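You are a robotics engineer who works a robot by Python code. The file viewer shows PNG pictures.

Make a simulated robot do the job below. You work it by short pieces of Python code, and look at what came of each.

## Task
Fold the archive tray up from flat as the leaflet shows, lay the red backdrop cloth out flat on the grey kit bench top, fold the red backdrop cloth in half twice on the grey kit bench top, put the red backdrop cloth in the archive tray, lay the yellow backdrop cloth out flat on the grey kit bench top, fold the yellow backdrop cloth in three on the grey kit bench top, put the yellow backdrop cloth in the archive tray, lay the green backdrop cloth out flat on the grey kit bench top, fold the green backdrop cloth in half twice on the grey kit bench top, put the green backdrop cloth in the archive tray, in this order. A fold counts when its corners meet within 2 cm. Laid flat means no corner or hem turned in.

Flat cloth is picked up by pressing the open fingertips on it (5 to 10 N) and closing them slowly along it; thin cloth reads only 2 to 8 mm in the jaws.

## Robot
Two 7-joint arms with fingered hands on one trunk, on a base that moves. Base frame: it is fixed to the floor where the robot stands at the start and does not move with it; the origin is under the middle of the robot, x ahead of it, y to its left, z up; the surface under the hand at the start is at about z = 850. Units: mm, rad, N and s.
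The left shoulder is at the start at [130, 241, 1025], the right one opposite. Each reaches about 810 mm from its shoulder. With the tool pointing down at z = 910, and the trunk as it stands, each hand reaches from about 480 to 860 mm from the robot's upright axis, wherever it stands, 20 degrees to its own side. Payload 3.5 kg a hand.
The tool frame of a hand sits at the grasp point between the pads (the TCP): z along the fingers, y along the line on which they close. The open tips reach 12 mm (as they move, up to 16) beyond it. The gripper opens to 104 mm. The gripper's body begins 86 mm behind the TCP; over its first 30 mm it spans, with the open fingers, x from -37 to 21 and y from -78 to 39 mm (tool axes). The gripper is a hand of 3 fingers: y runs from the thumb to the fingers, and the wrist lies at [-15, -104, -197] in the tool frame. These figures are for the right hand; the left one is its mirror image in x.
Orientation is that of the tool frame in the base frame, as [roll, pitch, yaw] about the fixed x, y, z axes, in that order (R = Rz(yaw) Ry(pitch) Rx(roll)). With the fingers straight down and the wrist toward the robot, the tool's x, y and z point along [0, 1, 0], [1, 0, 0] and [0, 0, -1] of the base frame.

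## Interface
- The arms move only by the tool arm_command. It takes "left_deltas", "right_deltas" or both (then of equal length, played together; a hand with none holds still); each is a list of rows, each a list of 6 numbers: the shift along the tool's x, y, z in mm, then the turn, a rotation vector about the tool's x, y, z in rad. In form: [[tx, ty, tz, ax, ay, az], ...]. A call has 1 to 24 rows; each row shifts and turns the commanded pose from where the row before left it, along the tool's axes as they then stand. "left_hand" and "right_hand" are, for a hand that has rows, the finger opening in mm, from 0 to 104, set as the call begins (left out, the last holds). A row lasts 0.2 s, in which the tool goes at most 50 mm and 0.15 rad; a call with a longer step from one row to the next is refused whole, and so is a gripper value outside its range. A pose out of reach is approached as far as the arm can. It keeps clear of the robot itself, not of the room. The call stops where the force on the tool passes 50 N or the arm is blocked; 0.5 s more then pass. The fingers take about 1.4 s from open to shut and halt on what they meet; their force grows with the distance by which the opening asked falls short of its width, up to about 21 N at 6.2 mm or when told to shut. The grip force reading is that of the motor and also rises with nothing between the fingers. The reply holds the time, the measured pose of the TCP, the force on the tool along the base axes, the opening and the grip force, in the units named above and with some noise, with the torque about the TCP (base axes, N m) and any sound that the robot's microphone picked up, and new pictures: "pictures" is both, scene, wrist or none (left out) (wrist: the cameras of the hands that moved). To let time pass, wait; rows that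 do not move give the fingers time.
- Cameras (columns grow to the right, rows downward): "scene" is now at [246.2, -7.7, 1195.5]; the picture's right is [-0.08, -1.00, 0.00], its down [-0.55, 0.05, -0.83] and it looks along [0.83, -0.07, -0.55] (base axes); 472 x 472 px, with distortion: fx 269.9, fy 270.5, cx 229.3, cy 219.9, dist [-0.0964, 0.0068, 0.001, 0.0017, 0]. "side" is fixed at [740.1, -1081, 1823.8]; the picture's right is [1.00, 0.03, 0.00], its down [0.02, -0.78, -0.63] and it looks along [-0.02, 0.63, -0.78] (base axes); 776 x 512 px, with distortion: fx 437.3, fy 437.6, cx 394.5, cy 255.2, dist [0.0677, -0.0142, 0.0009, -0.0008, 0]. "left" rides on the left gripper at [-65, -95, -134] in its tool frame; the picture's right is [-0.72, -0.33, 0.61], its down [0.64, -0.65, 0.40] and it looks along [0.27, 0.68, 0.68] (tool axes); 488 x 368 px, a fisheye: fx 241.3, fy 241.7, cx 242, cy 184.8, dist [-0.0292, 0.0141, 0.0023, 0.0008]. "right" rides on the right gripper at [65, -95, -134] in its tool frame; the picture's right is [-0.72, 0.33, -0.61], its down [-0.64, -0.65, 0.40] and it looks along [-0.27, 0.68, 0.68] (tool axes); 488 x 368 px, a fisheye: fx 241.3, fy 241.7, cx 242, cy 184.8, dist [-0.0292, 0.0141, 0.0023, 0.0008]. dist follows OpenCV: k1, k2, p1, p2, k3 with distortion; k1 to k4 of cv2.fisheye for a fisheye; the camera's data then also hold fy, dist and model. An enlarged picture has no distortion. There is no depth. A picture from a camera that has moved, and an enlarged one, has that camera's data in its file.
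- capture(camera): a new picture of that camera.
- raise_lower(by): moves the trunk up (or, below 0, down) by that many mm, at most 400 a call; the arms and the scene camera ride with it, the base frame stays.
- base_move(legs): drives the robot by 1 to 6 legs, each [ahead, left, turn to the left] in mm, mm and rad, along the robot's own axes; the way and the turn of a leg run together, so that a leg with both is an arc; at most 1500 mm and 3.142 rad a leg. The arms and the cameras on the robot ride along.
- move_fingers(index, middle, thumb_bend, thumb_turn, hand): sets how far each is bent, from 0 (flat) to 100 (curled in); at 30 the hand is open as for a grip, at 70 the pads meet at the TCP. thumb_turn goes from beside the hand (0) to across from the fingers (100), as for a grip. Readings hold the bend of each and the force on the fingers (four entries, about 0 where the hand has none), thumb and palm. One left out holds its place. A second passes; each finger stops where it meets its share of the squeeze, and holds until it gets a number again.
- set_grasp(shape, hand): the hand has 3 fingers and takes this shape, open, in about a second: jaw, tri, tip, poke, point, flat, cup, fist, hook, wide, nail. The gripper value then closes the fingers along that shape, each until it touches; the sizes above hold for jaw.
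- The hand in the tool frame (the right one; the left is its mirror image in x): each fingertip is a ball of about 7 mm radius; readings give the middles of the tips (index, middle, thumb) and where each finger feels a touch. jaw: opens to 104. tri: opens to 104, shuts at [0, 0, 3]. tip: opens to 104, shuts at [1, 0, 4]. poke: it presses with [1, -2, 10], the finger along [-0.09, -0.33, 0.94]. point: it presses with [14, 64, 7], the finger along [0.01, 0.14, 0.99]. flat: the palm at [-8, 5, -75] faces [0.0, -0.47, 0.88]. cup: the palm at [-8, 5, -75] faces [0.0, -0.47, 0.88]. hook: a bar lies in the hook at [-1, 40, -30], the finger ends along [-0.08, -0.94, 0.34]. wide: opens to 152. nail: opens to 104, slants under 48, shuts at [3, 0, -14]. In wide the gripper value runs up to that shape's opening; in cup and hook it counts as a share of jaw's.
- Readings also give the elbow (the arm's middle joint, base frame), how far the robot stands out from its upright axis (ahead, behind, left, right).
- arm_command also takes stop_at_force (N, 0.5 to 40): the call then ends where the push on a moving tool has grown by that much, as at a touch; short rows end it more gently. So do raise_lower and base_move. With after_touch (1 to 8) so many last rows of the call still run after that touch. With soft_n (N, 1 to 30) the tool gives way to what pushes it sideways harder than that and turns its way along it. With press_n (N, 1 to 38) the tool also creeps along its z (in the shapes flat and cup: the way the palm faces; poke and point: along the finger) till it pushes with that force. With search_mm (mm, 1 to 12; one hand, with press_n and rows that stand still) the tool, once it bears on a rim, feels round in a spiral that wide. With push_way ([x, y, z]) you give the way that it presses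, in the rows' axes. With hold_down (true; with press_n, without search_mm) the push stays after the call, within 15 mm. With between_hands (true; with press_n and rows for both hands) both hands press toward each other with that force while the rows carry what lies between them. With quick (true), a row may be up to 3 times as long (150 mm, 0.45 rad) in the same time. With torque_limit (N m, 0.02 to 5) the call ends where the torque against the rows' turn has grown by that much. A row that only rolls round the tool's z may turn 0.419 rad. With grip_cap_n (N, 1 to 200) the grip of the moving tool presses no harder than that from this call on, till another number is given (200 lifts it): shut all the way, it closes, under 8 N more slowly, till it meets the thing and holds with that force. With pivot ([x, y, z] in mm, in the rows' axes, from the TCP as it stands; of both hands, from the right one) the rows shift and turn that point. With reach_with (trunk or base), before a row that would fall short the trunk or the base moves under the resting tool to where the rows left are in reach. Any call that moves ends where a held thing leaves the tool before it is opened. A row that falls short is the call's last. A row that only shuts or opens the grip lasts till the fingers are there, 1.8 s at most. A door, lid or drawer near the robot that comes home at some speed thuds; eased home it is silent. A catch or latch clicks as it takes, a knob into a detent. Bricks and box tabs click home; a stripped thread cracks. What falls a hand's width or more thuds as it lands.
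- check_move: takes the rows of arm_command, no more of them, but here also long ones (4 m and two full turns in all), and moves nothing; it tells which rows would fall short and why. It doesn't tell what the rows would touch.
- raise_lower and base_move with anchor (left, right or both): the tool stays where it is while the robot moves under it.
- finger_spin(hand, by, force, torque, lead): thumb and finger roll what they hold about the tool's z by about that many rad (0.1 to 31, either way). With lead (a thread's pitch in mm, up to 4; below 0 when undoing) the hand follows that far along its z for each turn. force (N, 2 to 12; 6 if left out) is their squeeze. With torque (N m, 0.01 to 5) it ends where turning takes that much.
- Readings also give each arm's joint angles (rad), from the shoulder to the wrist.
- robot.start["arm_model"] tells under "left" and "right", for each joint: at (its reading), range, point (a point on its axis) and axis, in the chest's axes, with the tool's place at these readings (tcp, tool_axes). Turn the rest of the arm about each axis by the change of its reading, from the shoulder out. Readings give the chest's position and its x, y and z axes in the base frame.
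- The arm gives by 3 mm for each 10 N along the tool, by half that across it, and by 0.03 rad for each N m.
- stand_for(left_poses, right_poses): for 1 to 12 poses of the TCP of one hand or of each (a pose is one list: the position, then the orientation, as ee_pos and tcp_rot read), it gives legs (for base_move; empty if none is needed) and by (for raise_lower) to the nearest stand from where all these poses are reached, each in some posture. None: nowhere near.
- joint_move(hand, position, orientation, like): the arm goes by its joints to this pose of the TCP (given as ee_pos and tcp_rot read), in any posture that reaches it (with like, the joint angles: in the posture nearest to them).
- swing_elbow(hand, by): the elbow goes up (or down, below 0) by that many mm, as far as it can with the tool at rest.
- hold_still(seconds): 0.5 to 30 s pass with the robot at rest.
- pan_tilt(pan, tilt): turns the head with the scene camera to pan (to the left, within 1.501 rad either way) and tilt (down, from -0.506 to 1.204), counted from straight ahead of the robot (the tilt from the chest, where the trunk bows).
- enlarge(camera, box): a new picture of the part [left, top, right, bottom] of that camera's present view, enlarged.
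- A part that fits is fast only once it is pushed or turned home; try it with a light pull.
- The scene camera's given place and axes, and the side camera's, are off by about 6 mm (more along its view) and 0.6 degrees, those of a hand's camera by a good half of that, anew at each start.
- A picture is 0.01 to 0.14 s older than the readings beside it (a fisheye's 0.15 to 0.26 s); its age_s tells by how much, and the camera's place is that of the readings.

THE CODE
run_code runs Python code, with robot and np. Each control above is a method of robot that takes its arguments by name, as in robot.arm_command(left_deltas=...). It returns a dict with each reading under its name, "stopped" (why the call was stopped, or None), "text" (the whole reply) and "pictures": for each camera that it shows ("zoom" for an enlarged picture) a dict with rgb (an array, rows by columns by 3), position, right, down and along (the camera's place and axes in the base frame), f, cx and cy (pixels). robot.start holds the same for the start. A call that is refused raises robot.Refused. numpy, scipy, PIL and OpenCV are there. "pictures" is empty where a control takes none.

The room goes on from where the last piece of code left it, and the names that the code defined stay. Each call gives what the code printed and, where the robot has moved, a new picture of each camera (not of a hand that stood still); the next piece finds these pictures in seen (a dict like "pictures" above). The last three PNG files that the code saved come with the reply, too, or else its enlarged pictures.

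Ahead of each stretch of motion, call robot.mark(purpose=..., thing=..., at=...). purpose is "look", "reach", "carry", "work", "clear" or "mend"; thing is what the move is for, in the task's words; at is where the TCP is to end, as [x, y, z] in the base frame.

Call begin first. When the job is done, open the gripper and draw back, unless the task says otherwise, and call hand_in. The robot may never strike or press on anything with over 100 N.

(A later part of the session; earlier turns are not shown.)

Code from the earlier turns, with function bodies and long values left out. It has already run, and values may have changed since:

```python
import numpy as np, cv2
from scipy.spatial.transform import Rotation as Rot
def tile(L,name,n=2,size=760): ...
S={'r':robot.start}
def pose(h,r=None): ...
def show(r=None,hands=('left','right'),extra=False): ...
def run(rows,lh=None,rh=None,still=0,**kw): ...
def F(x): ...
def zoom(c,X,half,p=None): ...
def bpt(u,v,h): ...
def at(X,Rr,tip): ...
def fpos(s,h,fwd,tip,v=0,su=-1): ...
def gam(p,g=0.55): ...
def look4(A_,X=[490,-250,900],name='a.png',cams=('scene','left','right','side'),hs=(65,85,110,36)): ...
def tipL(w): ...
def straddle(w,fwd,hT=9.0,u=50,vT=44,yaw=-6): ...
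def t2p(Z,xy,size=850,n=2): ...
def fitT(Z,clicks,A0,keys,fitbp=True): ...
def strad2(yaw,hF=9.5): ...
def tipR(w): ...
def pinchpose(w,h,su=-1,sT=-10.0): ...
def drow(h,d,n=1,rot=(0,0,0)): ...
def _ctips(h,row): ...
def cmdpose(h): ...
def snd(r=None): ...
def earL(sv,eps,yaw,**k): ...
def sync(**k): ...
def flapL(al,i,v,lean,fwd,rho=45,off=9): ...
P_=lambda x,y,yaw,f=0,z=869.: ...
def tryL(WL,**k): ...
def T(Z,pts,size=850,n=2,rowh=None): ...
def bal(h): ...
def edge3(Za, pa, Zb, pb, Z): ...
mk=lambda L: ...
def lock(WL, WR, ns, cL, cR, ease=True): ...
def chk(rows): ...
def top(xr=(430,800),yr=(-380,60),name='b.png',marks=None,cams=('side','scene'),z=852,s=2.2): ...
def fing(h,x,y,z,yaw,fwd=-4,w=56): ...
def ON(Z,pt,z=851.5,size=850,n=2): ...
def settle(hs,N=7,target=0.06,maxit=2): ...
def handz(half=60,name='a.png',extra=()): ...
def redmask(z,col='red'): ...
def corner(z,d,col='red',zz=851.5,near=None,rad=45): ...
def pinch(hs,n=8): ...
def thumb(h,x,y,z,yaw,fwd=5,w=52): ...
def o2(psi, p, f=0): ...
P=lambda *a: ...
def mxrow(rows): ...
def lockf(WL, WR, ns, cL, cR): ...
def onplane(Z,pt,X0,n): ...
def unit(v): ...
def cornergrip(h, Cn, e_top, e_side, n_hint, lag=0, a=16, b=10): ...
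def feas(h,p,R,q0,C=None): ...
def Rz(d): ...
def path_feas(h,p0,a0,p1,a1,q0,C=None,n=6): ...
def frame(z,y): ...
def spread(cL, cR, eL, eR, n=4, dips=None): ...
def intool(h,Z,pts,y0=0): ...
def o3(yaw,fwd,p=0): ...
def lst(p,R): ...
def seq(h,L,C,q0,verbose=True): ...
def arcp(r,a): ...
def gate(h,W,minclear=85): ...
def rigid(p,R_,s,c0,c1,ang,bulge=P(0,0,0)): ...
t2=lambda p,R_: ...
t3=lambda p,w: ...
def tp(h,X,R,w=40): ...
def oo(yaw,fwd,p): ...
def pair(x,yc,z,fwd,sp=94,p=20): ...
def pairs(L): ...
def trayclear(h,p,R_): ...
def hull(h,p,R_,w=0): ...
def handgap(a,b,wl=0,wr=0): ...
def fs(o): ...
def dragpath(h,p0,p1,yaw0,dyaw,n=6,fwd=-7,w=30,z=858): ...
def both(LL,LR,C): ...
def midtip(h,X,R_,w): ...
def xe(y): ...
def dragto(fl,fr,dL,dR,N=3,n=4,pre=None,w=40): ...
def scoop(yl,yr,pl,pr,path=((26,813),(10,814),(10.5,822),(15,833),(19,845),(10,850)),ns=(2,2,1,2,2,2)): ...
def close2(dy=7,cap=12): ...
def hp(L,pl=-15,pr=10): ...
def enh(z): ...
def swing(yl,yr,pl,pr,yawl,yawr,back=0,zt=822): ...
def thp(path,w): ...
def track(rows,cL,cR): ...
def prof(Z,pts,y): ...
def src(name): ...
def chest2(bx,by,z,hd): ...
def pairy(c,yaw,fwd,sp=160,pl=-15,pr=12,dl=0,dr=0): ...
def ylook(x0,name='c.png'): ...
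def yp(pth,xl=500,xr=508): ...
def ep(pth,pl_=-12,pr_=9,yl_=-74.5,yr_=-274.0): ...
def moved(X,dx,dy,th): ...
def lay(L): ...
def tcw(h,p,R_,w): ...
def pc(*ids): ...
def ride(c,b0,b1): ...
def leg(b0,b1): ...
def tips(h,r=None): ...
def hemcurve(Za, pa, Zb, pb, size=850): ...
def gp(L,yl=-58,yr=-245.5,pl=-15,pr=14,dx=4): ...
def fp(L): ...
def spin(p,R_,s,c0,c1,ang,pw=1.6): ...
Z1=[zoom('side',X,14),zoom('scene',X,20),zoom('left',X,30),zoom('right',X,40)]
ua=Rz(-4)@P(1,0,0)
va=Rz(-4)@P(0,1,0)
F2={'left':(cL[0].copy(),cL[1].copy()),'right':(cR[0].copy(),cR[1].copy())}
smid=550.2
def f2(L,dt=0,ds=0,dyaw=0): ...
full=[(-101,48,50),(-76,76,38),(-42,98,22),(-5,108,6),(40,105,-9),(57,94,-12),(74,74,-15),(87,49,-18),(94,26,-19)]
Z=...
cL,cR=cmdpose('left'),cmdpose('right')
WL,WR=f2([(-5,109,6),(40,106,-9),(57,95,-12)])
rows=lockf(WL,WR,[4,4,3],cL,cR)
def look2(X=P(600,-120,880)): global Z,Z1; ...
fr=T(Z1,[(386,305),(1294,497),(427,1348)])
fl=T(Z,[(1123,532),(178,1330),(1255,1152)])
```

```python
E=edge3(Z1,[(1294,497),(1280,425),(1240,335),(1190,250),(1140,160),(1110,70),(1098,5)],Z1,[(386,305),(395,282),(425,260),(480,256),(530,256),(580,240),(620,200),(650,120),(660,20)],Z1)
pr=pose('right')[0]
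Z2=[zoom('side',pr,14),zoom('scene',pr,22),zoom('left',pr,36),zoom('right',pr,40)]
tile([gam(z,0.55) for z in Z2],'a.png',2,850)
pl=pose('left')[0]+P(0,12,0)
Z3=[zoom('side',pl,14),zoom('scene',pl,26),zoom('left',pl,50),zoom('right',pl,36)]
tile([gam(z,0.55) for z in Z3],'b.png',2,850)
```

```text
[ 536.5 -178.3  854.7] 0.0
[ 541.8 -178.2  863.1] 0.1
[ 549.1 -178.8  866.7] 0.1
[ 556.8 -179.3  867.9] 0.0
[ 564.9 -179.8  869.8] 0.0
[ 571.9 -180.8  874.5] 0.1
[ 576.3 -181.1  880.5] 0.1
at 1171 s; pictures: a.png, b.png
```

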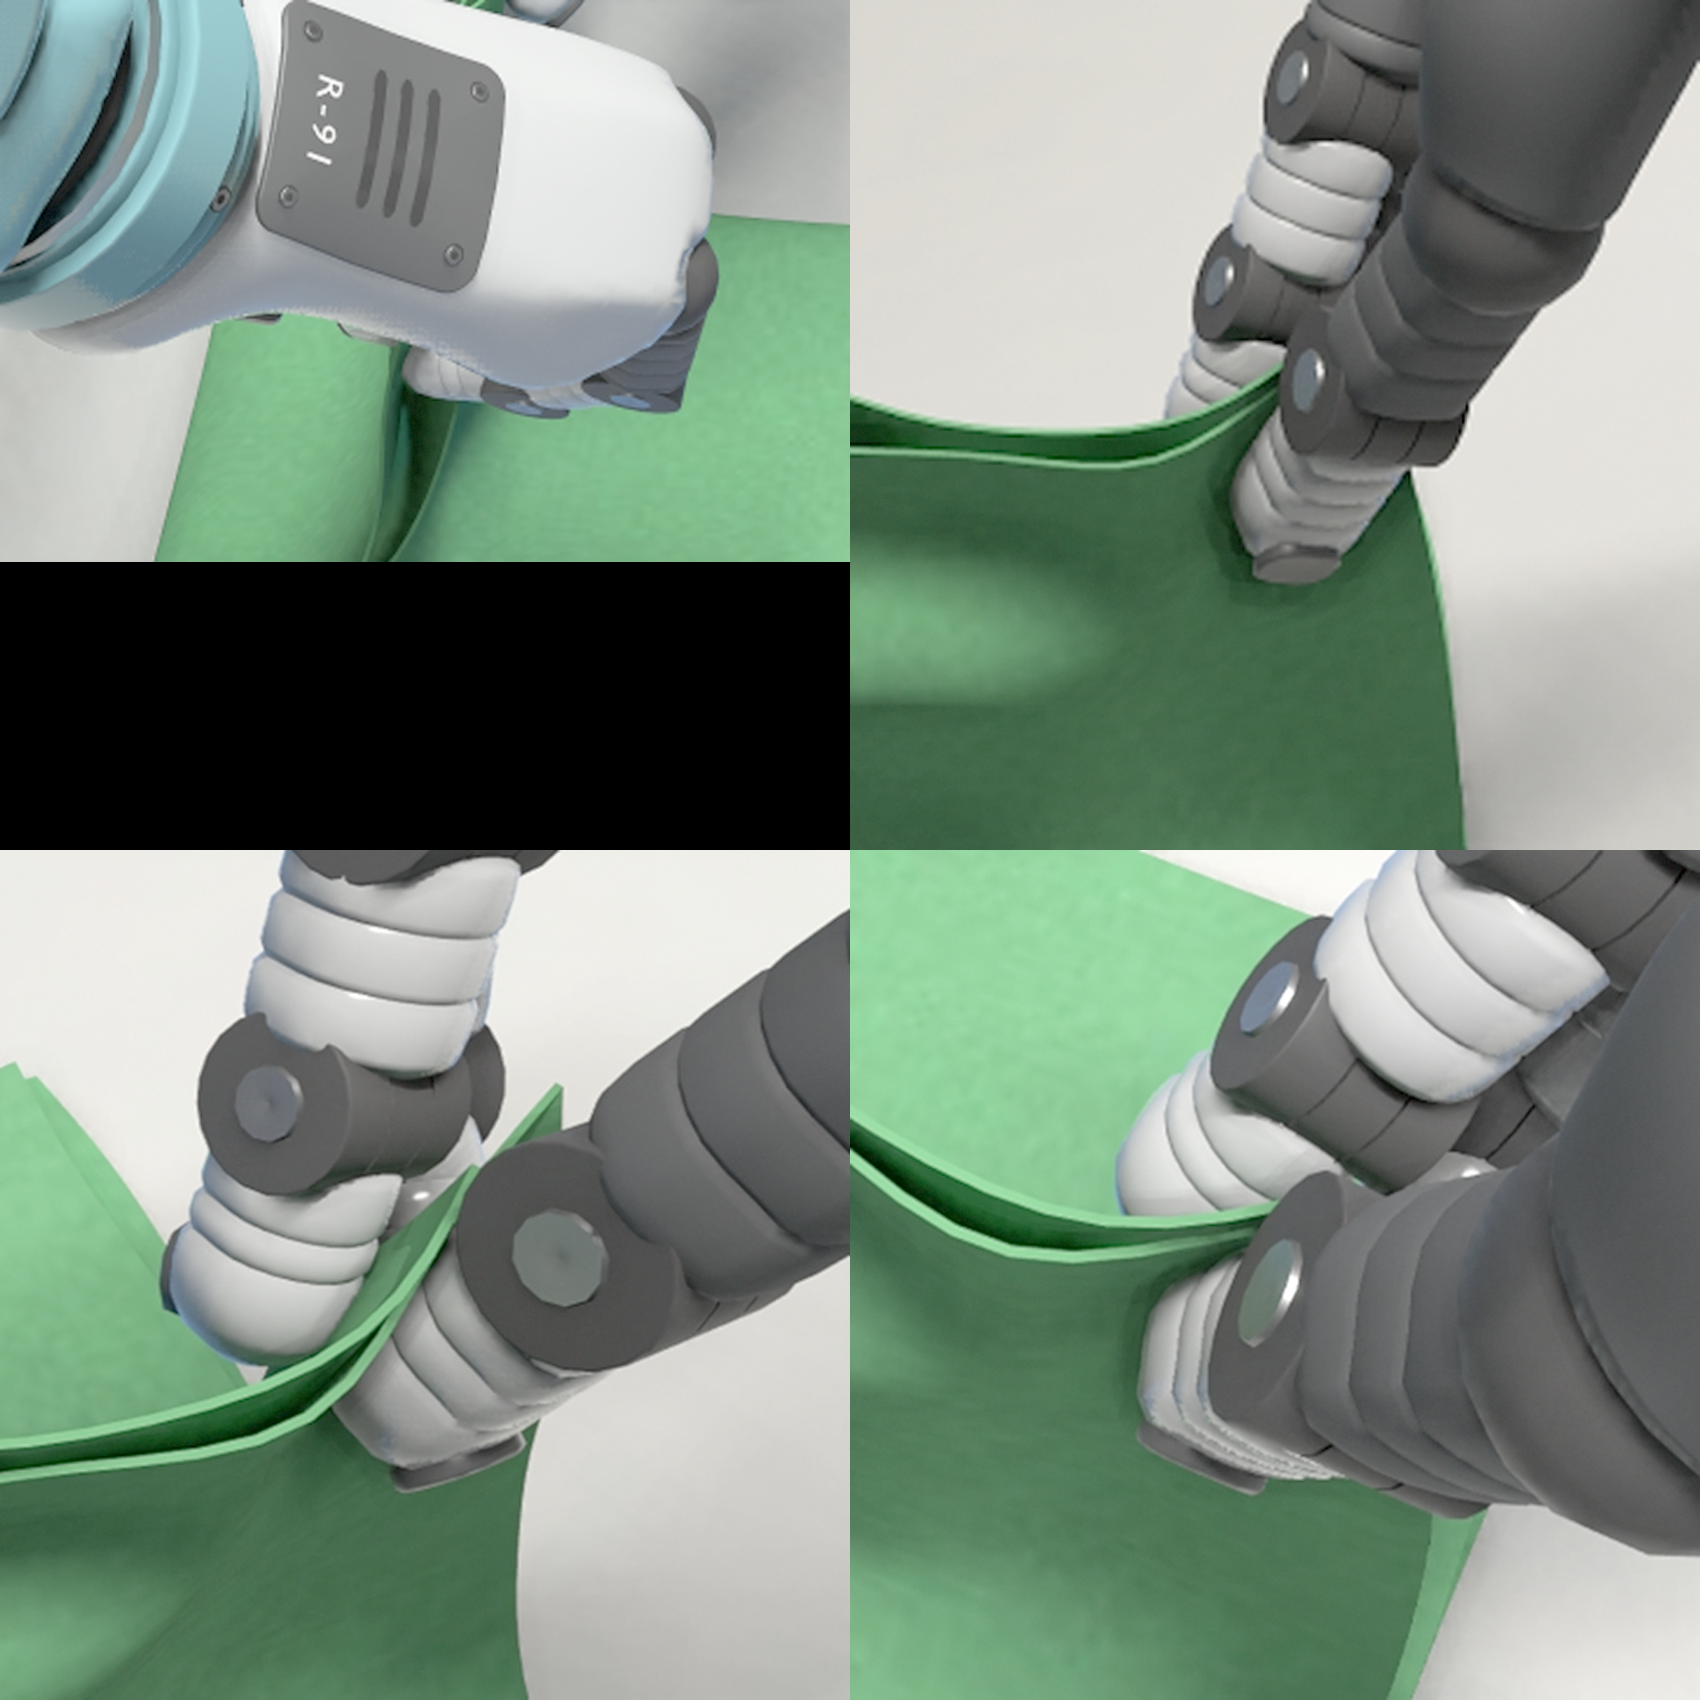

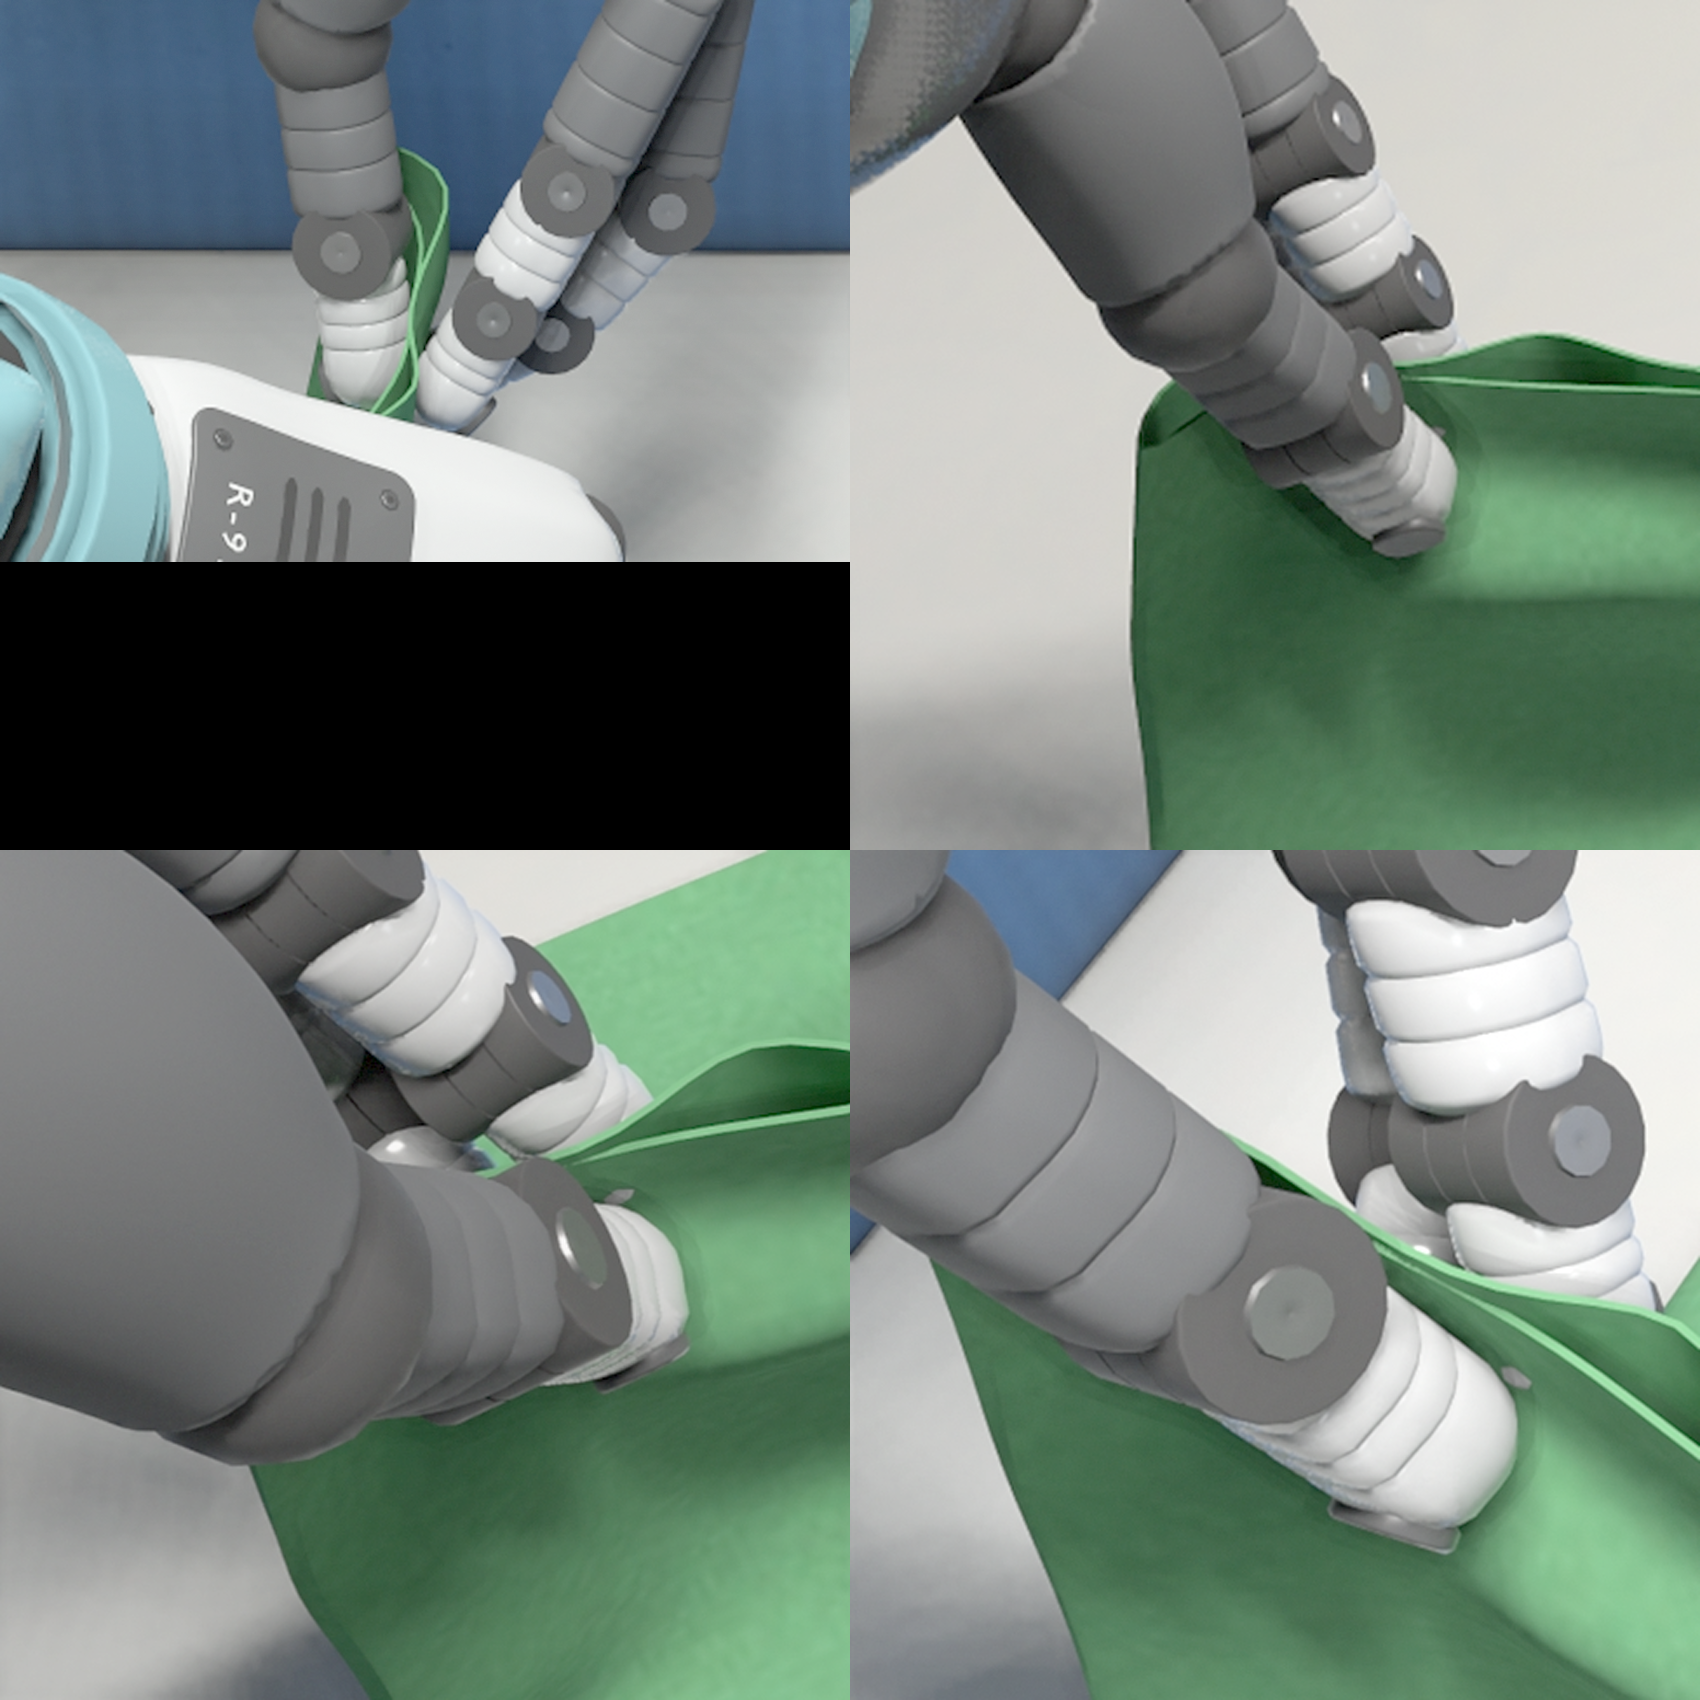

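```python
src('intool')
for y0 in (-5,-2,1): 
    print(y0);intool('right',Z2,[(560,1087),(472,1166)],y0=y0)
print(pose('right')[0],pose('left')[0])
E2=edge3(Z,[(1462,400),(1457,360),(1452,300),(1447,260),(1442,236)],Z,[(345,405),(360,385),(371,360),(377,330),(382,295),(386,280)],Z)
E3=edge3(Z,[(1470,465),(1467,440),(1462,400),(1457,360),(1452,300),(1447,260),(1442,236)],Z,[(509,1195),(500,1170),(480,1135),(467,1105),(463,1070),(465,1030),(470,990)],Z)
```

```text
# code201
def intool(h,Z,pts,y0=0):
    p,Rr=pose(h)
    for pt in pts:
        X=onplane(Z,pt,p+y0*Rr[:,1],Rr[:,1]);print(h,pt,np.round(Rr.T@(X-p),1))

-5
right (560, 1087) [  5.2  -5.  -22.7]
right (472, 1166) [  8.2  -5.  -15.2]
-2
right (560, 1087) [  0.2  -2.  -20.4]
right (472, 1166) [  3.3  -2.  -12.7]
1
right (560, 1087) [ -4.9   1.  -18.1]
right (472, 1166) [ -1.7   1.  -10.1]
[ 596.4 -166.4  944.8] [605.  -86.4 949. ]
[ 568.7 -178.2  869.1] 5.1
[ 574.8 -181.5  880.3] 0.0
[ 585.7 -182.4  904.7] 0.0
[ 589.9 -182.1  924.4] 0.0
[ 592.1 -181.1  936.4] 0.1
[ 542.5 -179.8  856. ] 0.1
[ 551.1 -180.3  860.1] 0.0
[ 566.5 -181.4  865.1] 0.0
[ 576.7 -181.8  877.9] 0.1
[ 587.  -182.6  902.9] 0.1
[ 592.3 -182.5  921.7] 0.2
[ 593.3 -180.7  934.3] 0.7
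at 1171 s; pictures: none, as the robot has not moved
```

```python
cL,cR=cmdpose('left'),cmdpose('right')
WL,WR=[],[]
for (dx,dz,f),dt in zip([(76,76,-15),(91,52,-18),(98,38,-19),(101,27,-19)],(-1,-2.5,-3,-3.5)):
    a,b=f2([(dx,dz,f)],dt=dt);WL.append((a[0][0]+P(0,0,1.5),a[0][1]));WR+=b
rows=lockf(WL,WR,[3,3,2,2],cL,cR)
if gate('right',WR) and chk(rows):
    run(rows,still=1);show(S['r'],extra=True)
    X=P(610,-120,865)
    Z=[zoom('side',X,36),zoom('scene',P(600,-120,865),65),zoom('left',P(610,-120,860),120),zoom('right',P(610,-120,860),120)]
    tile([gam(z,0.55) for z in Z],'a.png',2,850)
    Y=P(545,-178,860);Y2=P(650,-182,868)
    Z1=[zoom('side',Y,12),zoom('side',Y2,14),zoom('left',Y2,40),zoom('scene',Y2,22)]
    tile([gam(z,0.55) for z in Z1],'b.png',2,850)
```

```text
right [(0.0, 0.0, 0.88, 2.0, 168.0), (0.0, 0.0, 0.8, 2.0, 158.0), (0.0, 0.0, 0.76, 2.0, 155.0), (0.0, 0.0, 0.74, 2.0, 154.0)]
10 rows [(np.float64(10.2), np.float64(0.019)), (np.float64(9.6), np.float64(0.019))] every row is in reach
left fingertips at the last pose, as now bent (base frame): [[652.0, -101.0, 878.0], [650.0, -85.0, 870.0], [638.0, -95.0, 880.0]]
right fingertips at the last pose, as now bent (base frame): [[641.0, -167.0, 877.0], [638.0, -181.0, 868.0], [629.0, -174.0, 876.0]]
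t 1174.0 stopped: None base [30.6, -109.5, 0.001]
  left [649.5 -94.1 880. ] z [-0.3 -0.4 -0.9] y [ 0.9 -0.  -0.3] F [0.0, -0.5, -0.2] w 0.0 g 9.0 ff [0.1, 0.0, 0.0, 0.1, 0.0, 0.1]
    q [1.26, 0.089, -1.244, 0.695, 1.234, -0.951, 0.702] elbow [366.0, 132.0, 1131.9] tips [[651.9, -101.0, 877.7], [649.4, -84.8, 870.0], [638.5, -95.7, 880.2]]
  right [ 637.7 -173.6  876.6] z [-0.2  0.6 -0.8] y [ 0.9 -0.  -0.3] F [-0.3, 0.1, -0.8] w 0.0 g 8.9 ff [0.0, 0.0, 0.0, 0.1, 0.0, 0.0]
    q [1.159, 0.342, -1.208, 1.0, 1.264, -0.88, 0.829] elbow [345.7, -425.4, 1105.6] tips [[640.9, -166.7, 875.0], [636.9, -180.6, 866.8], [628.3, -173.7, 875.1]]
   left joints allow a turn about the tool's z of : [0.524, -0.349]
   right joints allow a turn about the tool's z of : [0.873, -0.698]
   stops so far : 2, the hardest at 67 N
at 1174 s; pictures: scene, right, left, side, a.png, b.png
```

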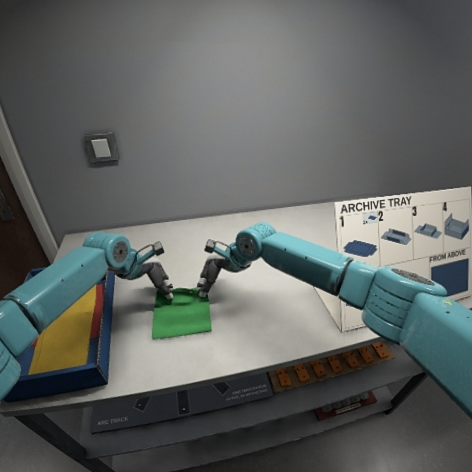

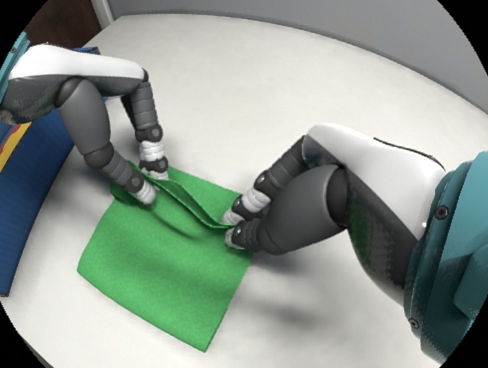

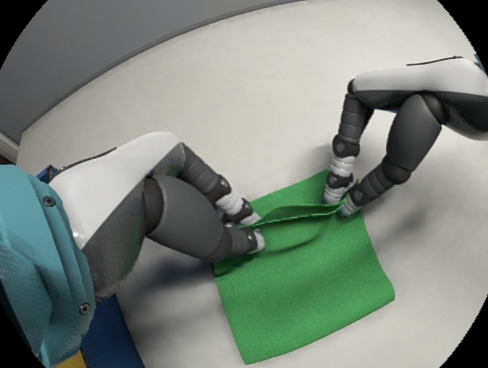

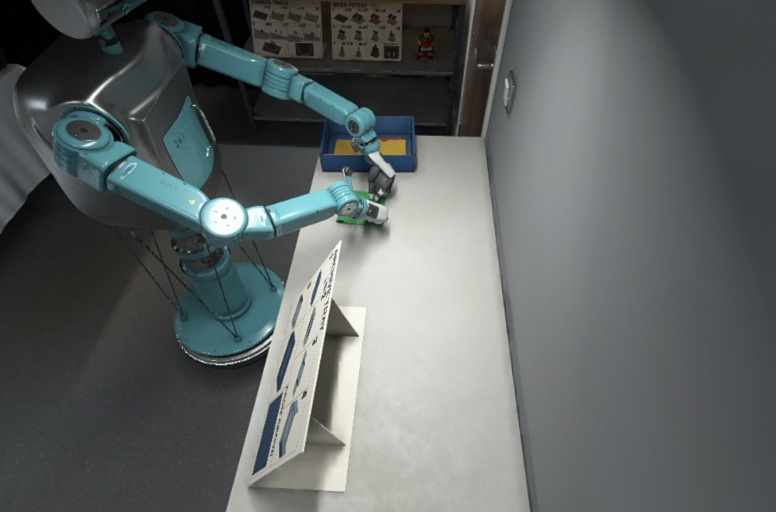

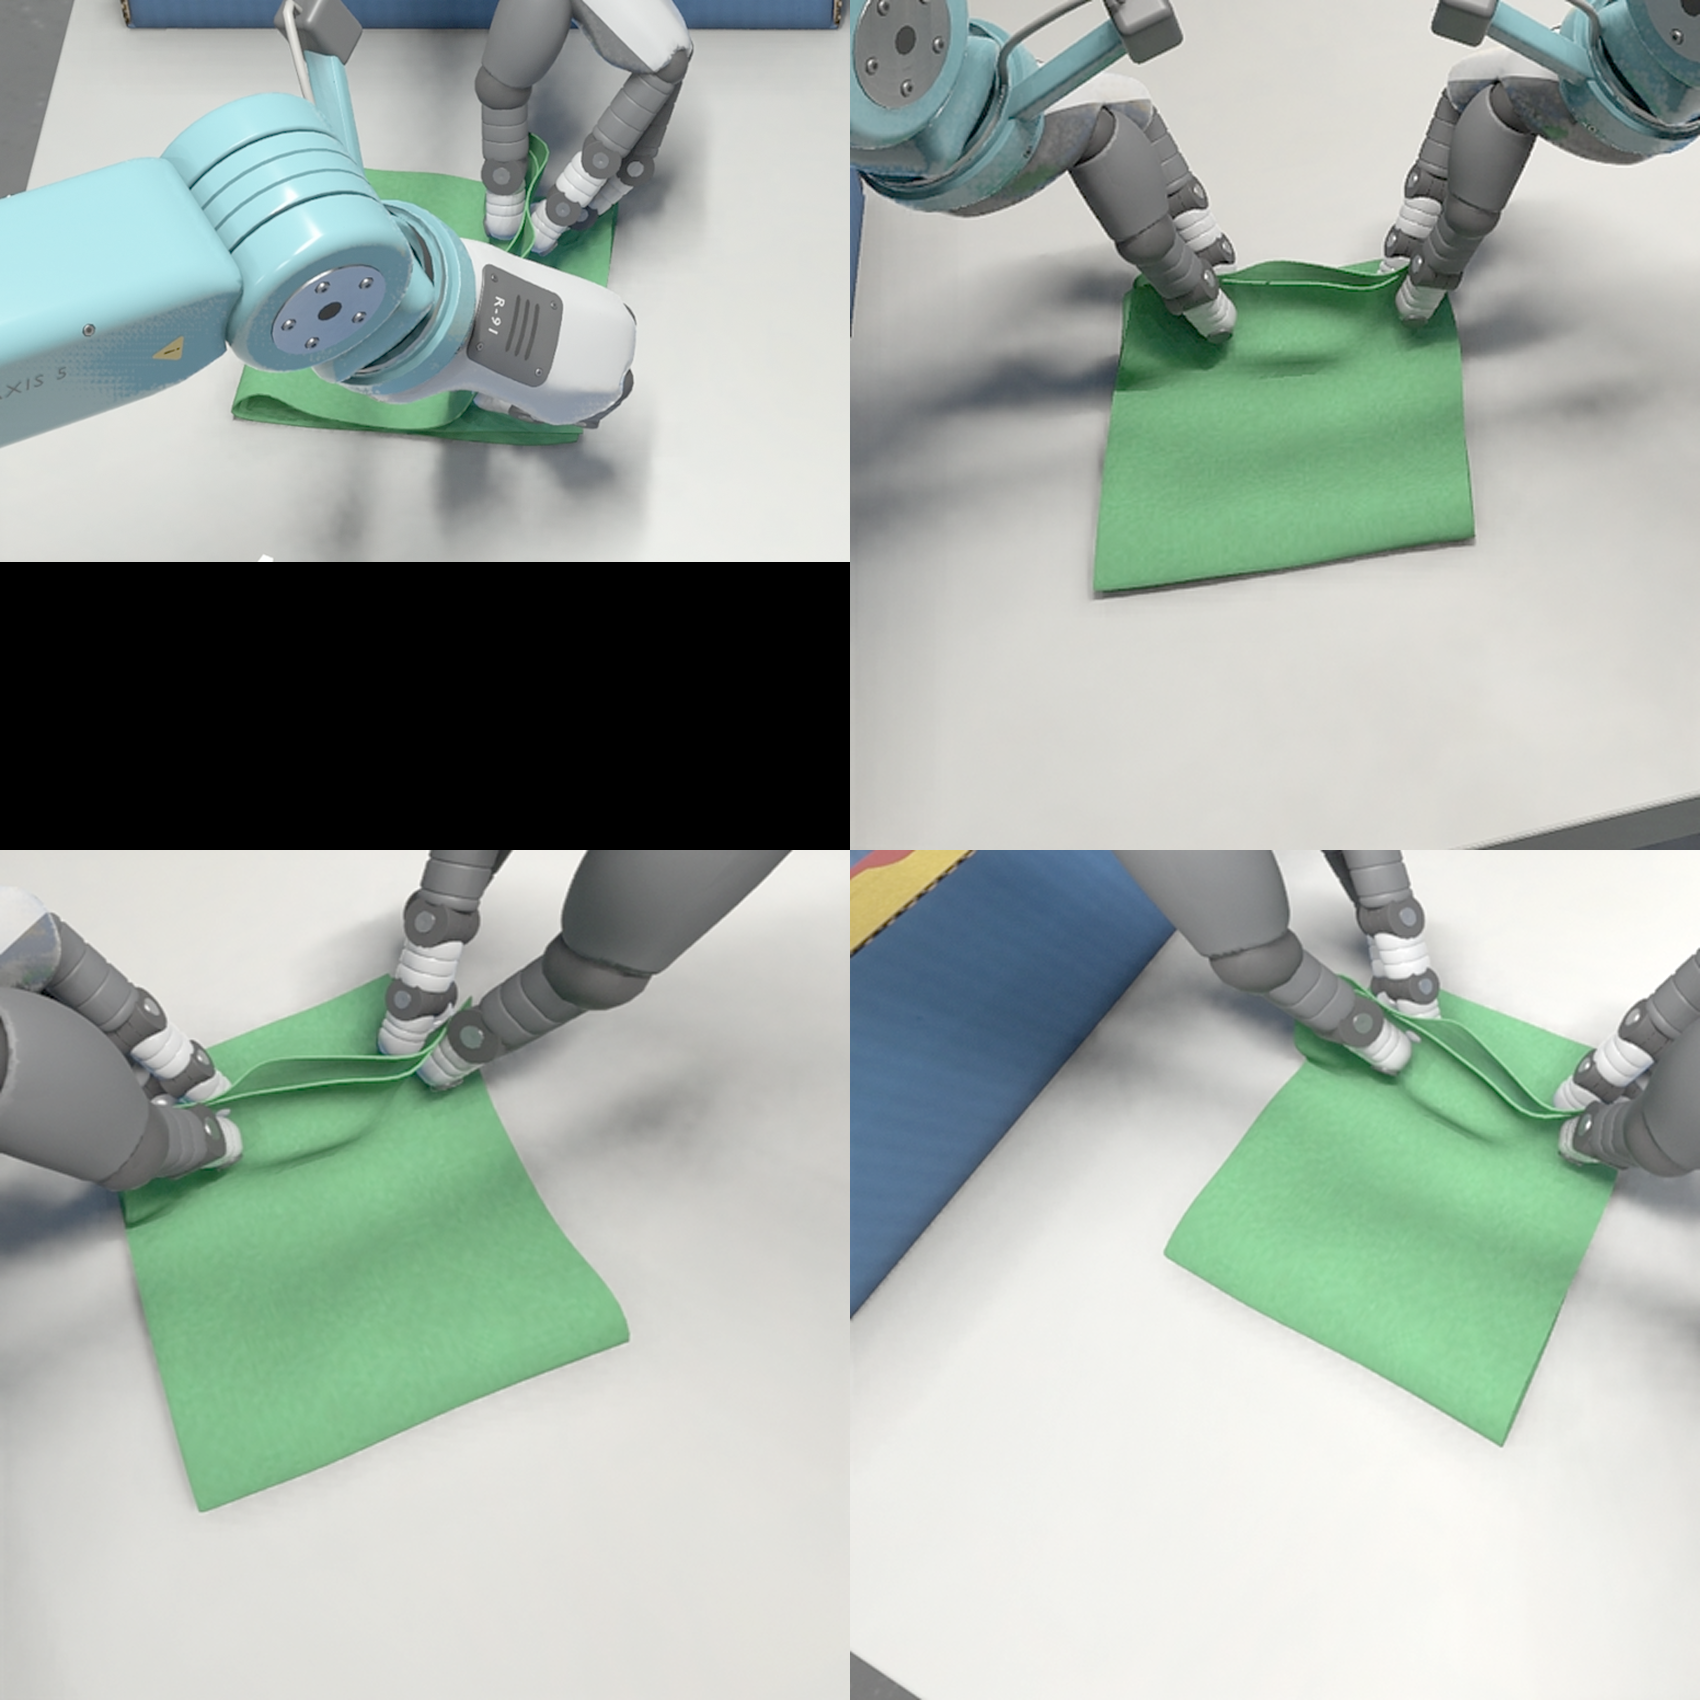

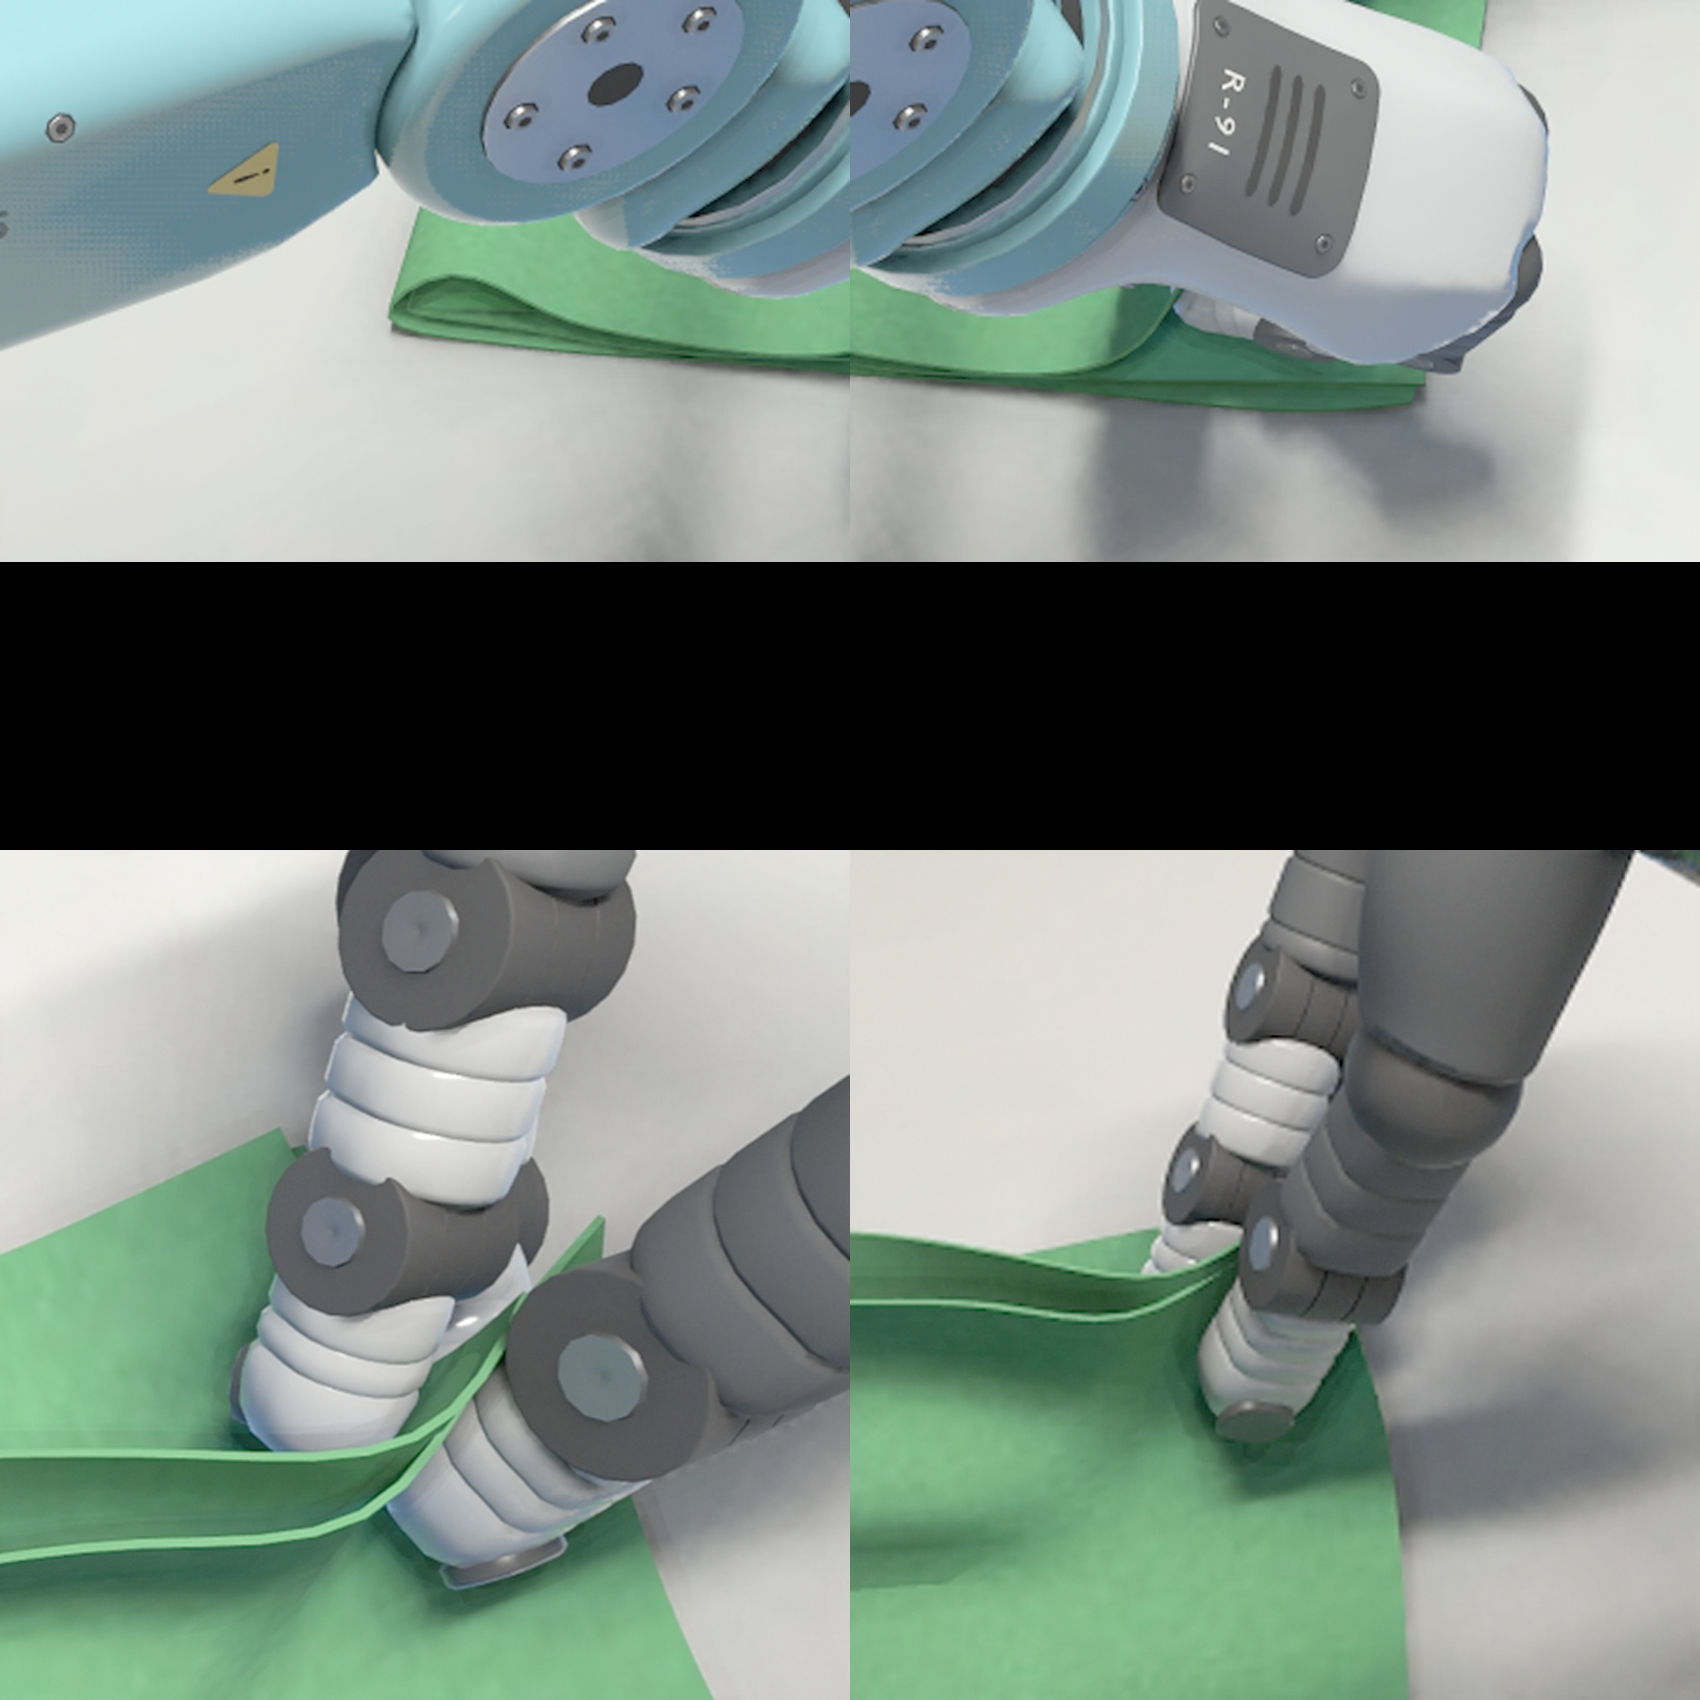

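```python
cL,cR=cmdpose('left'),cmdpose('right')
def rel(h,c,L):
    tip=(tipL if h=='left' else tipR);t0=c[0]+c[1]@tip(0)[0]
    return [at(t0+ua*dx+P(0,0,dz),Rot.from_rotvec(va*np.radians(-df)).as_matrix()@c[1],tip(w)[0]) for dx,dz,df,w in L]
L=[(1,2,8,28),(8,1,16,42),(24,2,22,42),(30,14,23,42),(26,48,22,42)]
WL,WR=rel('left',cL,L),rel('right',cR,L)
for h,W in (('left',WL),('right',WR)):
    print([(np.round(p+R_@P(11 if h=='left' else -11,w[3]/2+7,4)).tolist(),np.round(p).tolist()) for (p,R_),w in zip(W,L)])
rows=lockf(WL,WR,[2,2,3,2,3],cL,cR)
if gate('right',WR) and chk(rows):
    robot.mark(purpose='clear',thing='green backdrop cloth',at=[float(v) for v in WR[-1][0]])
    run(rows,lh=42,rh=42,still=2);show(S['r'],extra=True)
    X=P(610,-120,860)
    Z=[zoom('side',X,36),zoom('scene',P(605,-120,860),65),zoom('left',P(620,-120,860),110),zoom('right',P(620,-120,860),110)]
    tile([gam(z,0.6) for z in Z],'a.png',2,850)
    Y2=P(668,-184,857)
    Z1=[zoom('side',Y2,10),zoom('scene',Y2,16),zoom('left',Y2,26),zoom('right',Y2,30)]
    tile([gam(z,0.55) for z in Z1],'b.png',2,850)
```

```text
[([684.0, -87.0, 868.0], [664.0, -94.0, 880.0]), ([706.0, -88.0, 872.0], [678.0, -95.0, 882.0]), ([723.0, -89.0, 879.0], [694.0, -96.0, 886.0]), ([729.0, -90.0, 892.0], [700.0, -97.0, 899.0]), ([725.0, -89.0, 925.0], [696.0, -96.0, 932.0])]
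[([672.0, -182.0, 865.0], [653.0, -174.0, 878.0]), ([694.0, -183.0, 869.0], [667.0, -175.0, 880.0]), ([711.0, -184.0, 876.0], [683.0, -176.0, 884.0]), ([717.0, -185.0, 889.0], [689.0, -177.0, 896.0]), ([713.0, -185.0, 922.0], [685.0, -176.0, 930.0])]
right [(0.0, 0.0, 0.76, 2.0, 154.0), (0.0, 0.0, 0.78, 2.0, 155.0), (0.0, 0.0, 0.77, 2.0, 154.0), (0.0, 0.0, 0.78, 2.0, 155.0), (0.0, 0.0, 0.82, 2.0, 159.0)]
12 rows [(np.float64(13.5), np.float64(0.075)), (np.float64(13.5), np.float64(0.075))] every row is in reach
left fingertips at the last pose, as now bent (base frame): [[699.0, -104.0, 931.0], [700.0, -88.0, 922.0], [685.0, -98.0, 927.0]]
right fingertips at the last pose, as now bent (base frame): [[688.0, -170.0, 930.0], [688.0, -184.0, 921.0], [677.0, -177.0, 925.0]]
t 1176.9 stopped: None base [30.6, -109.5, 0.001]
  left [696.7 -96.9 932. ] z [ 0.  -0.4 -0.9] y [ 1.  -0.   0.1] F [0.6, 0.0, 0.4] w 40.9 g 0.0 ff [0.0, 0.1, 0.0, 0.1, 0.0, 0.0]
    q [1.272, 0.227, -1.311, 0.993, 0.929, -0.703, 0.953] elbow [364.7, 170.3, 1130.5] tips [[724.4, -104.4, 932.4], [725.2, -89.5, 925.0], [668.5, -97.1, 928.3]]
  right [ 684.2 -176.9  930.3] z [ 0.1  0.5 -0.8] y [ 1.  -0.   0.1] F [-0.1, 0.8, 0.6] w 42.4 g 0.1 ff [0.0, 0.0, 0.1, 0.0, 0.1, 0.0]
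    q [1.168, 0.422, -1.218, 1.19, 0.923, -0.653, 1.0] elbow [340.9, -447.3, 1112.4] tips [[712.3, -171.4, 932.0], [712.3, -184.8, 922.5], [655.6, -174.0, 926.1]]
   left_mean force : [-0.13, -0.08, 0.36]
   right_mean force : [0.11, 0.01, 0.46]
   left joints allow a turn about the tool's z of : [0.175, -0.873]
   right joints allow a turn about the tool's z of : [1.222, -0.175]
   stops so far : 2, the hardest at 67 N
at 1177 s; pictures: scene, right, left, side, a.png, b.png
```

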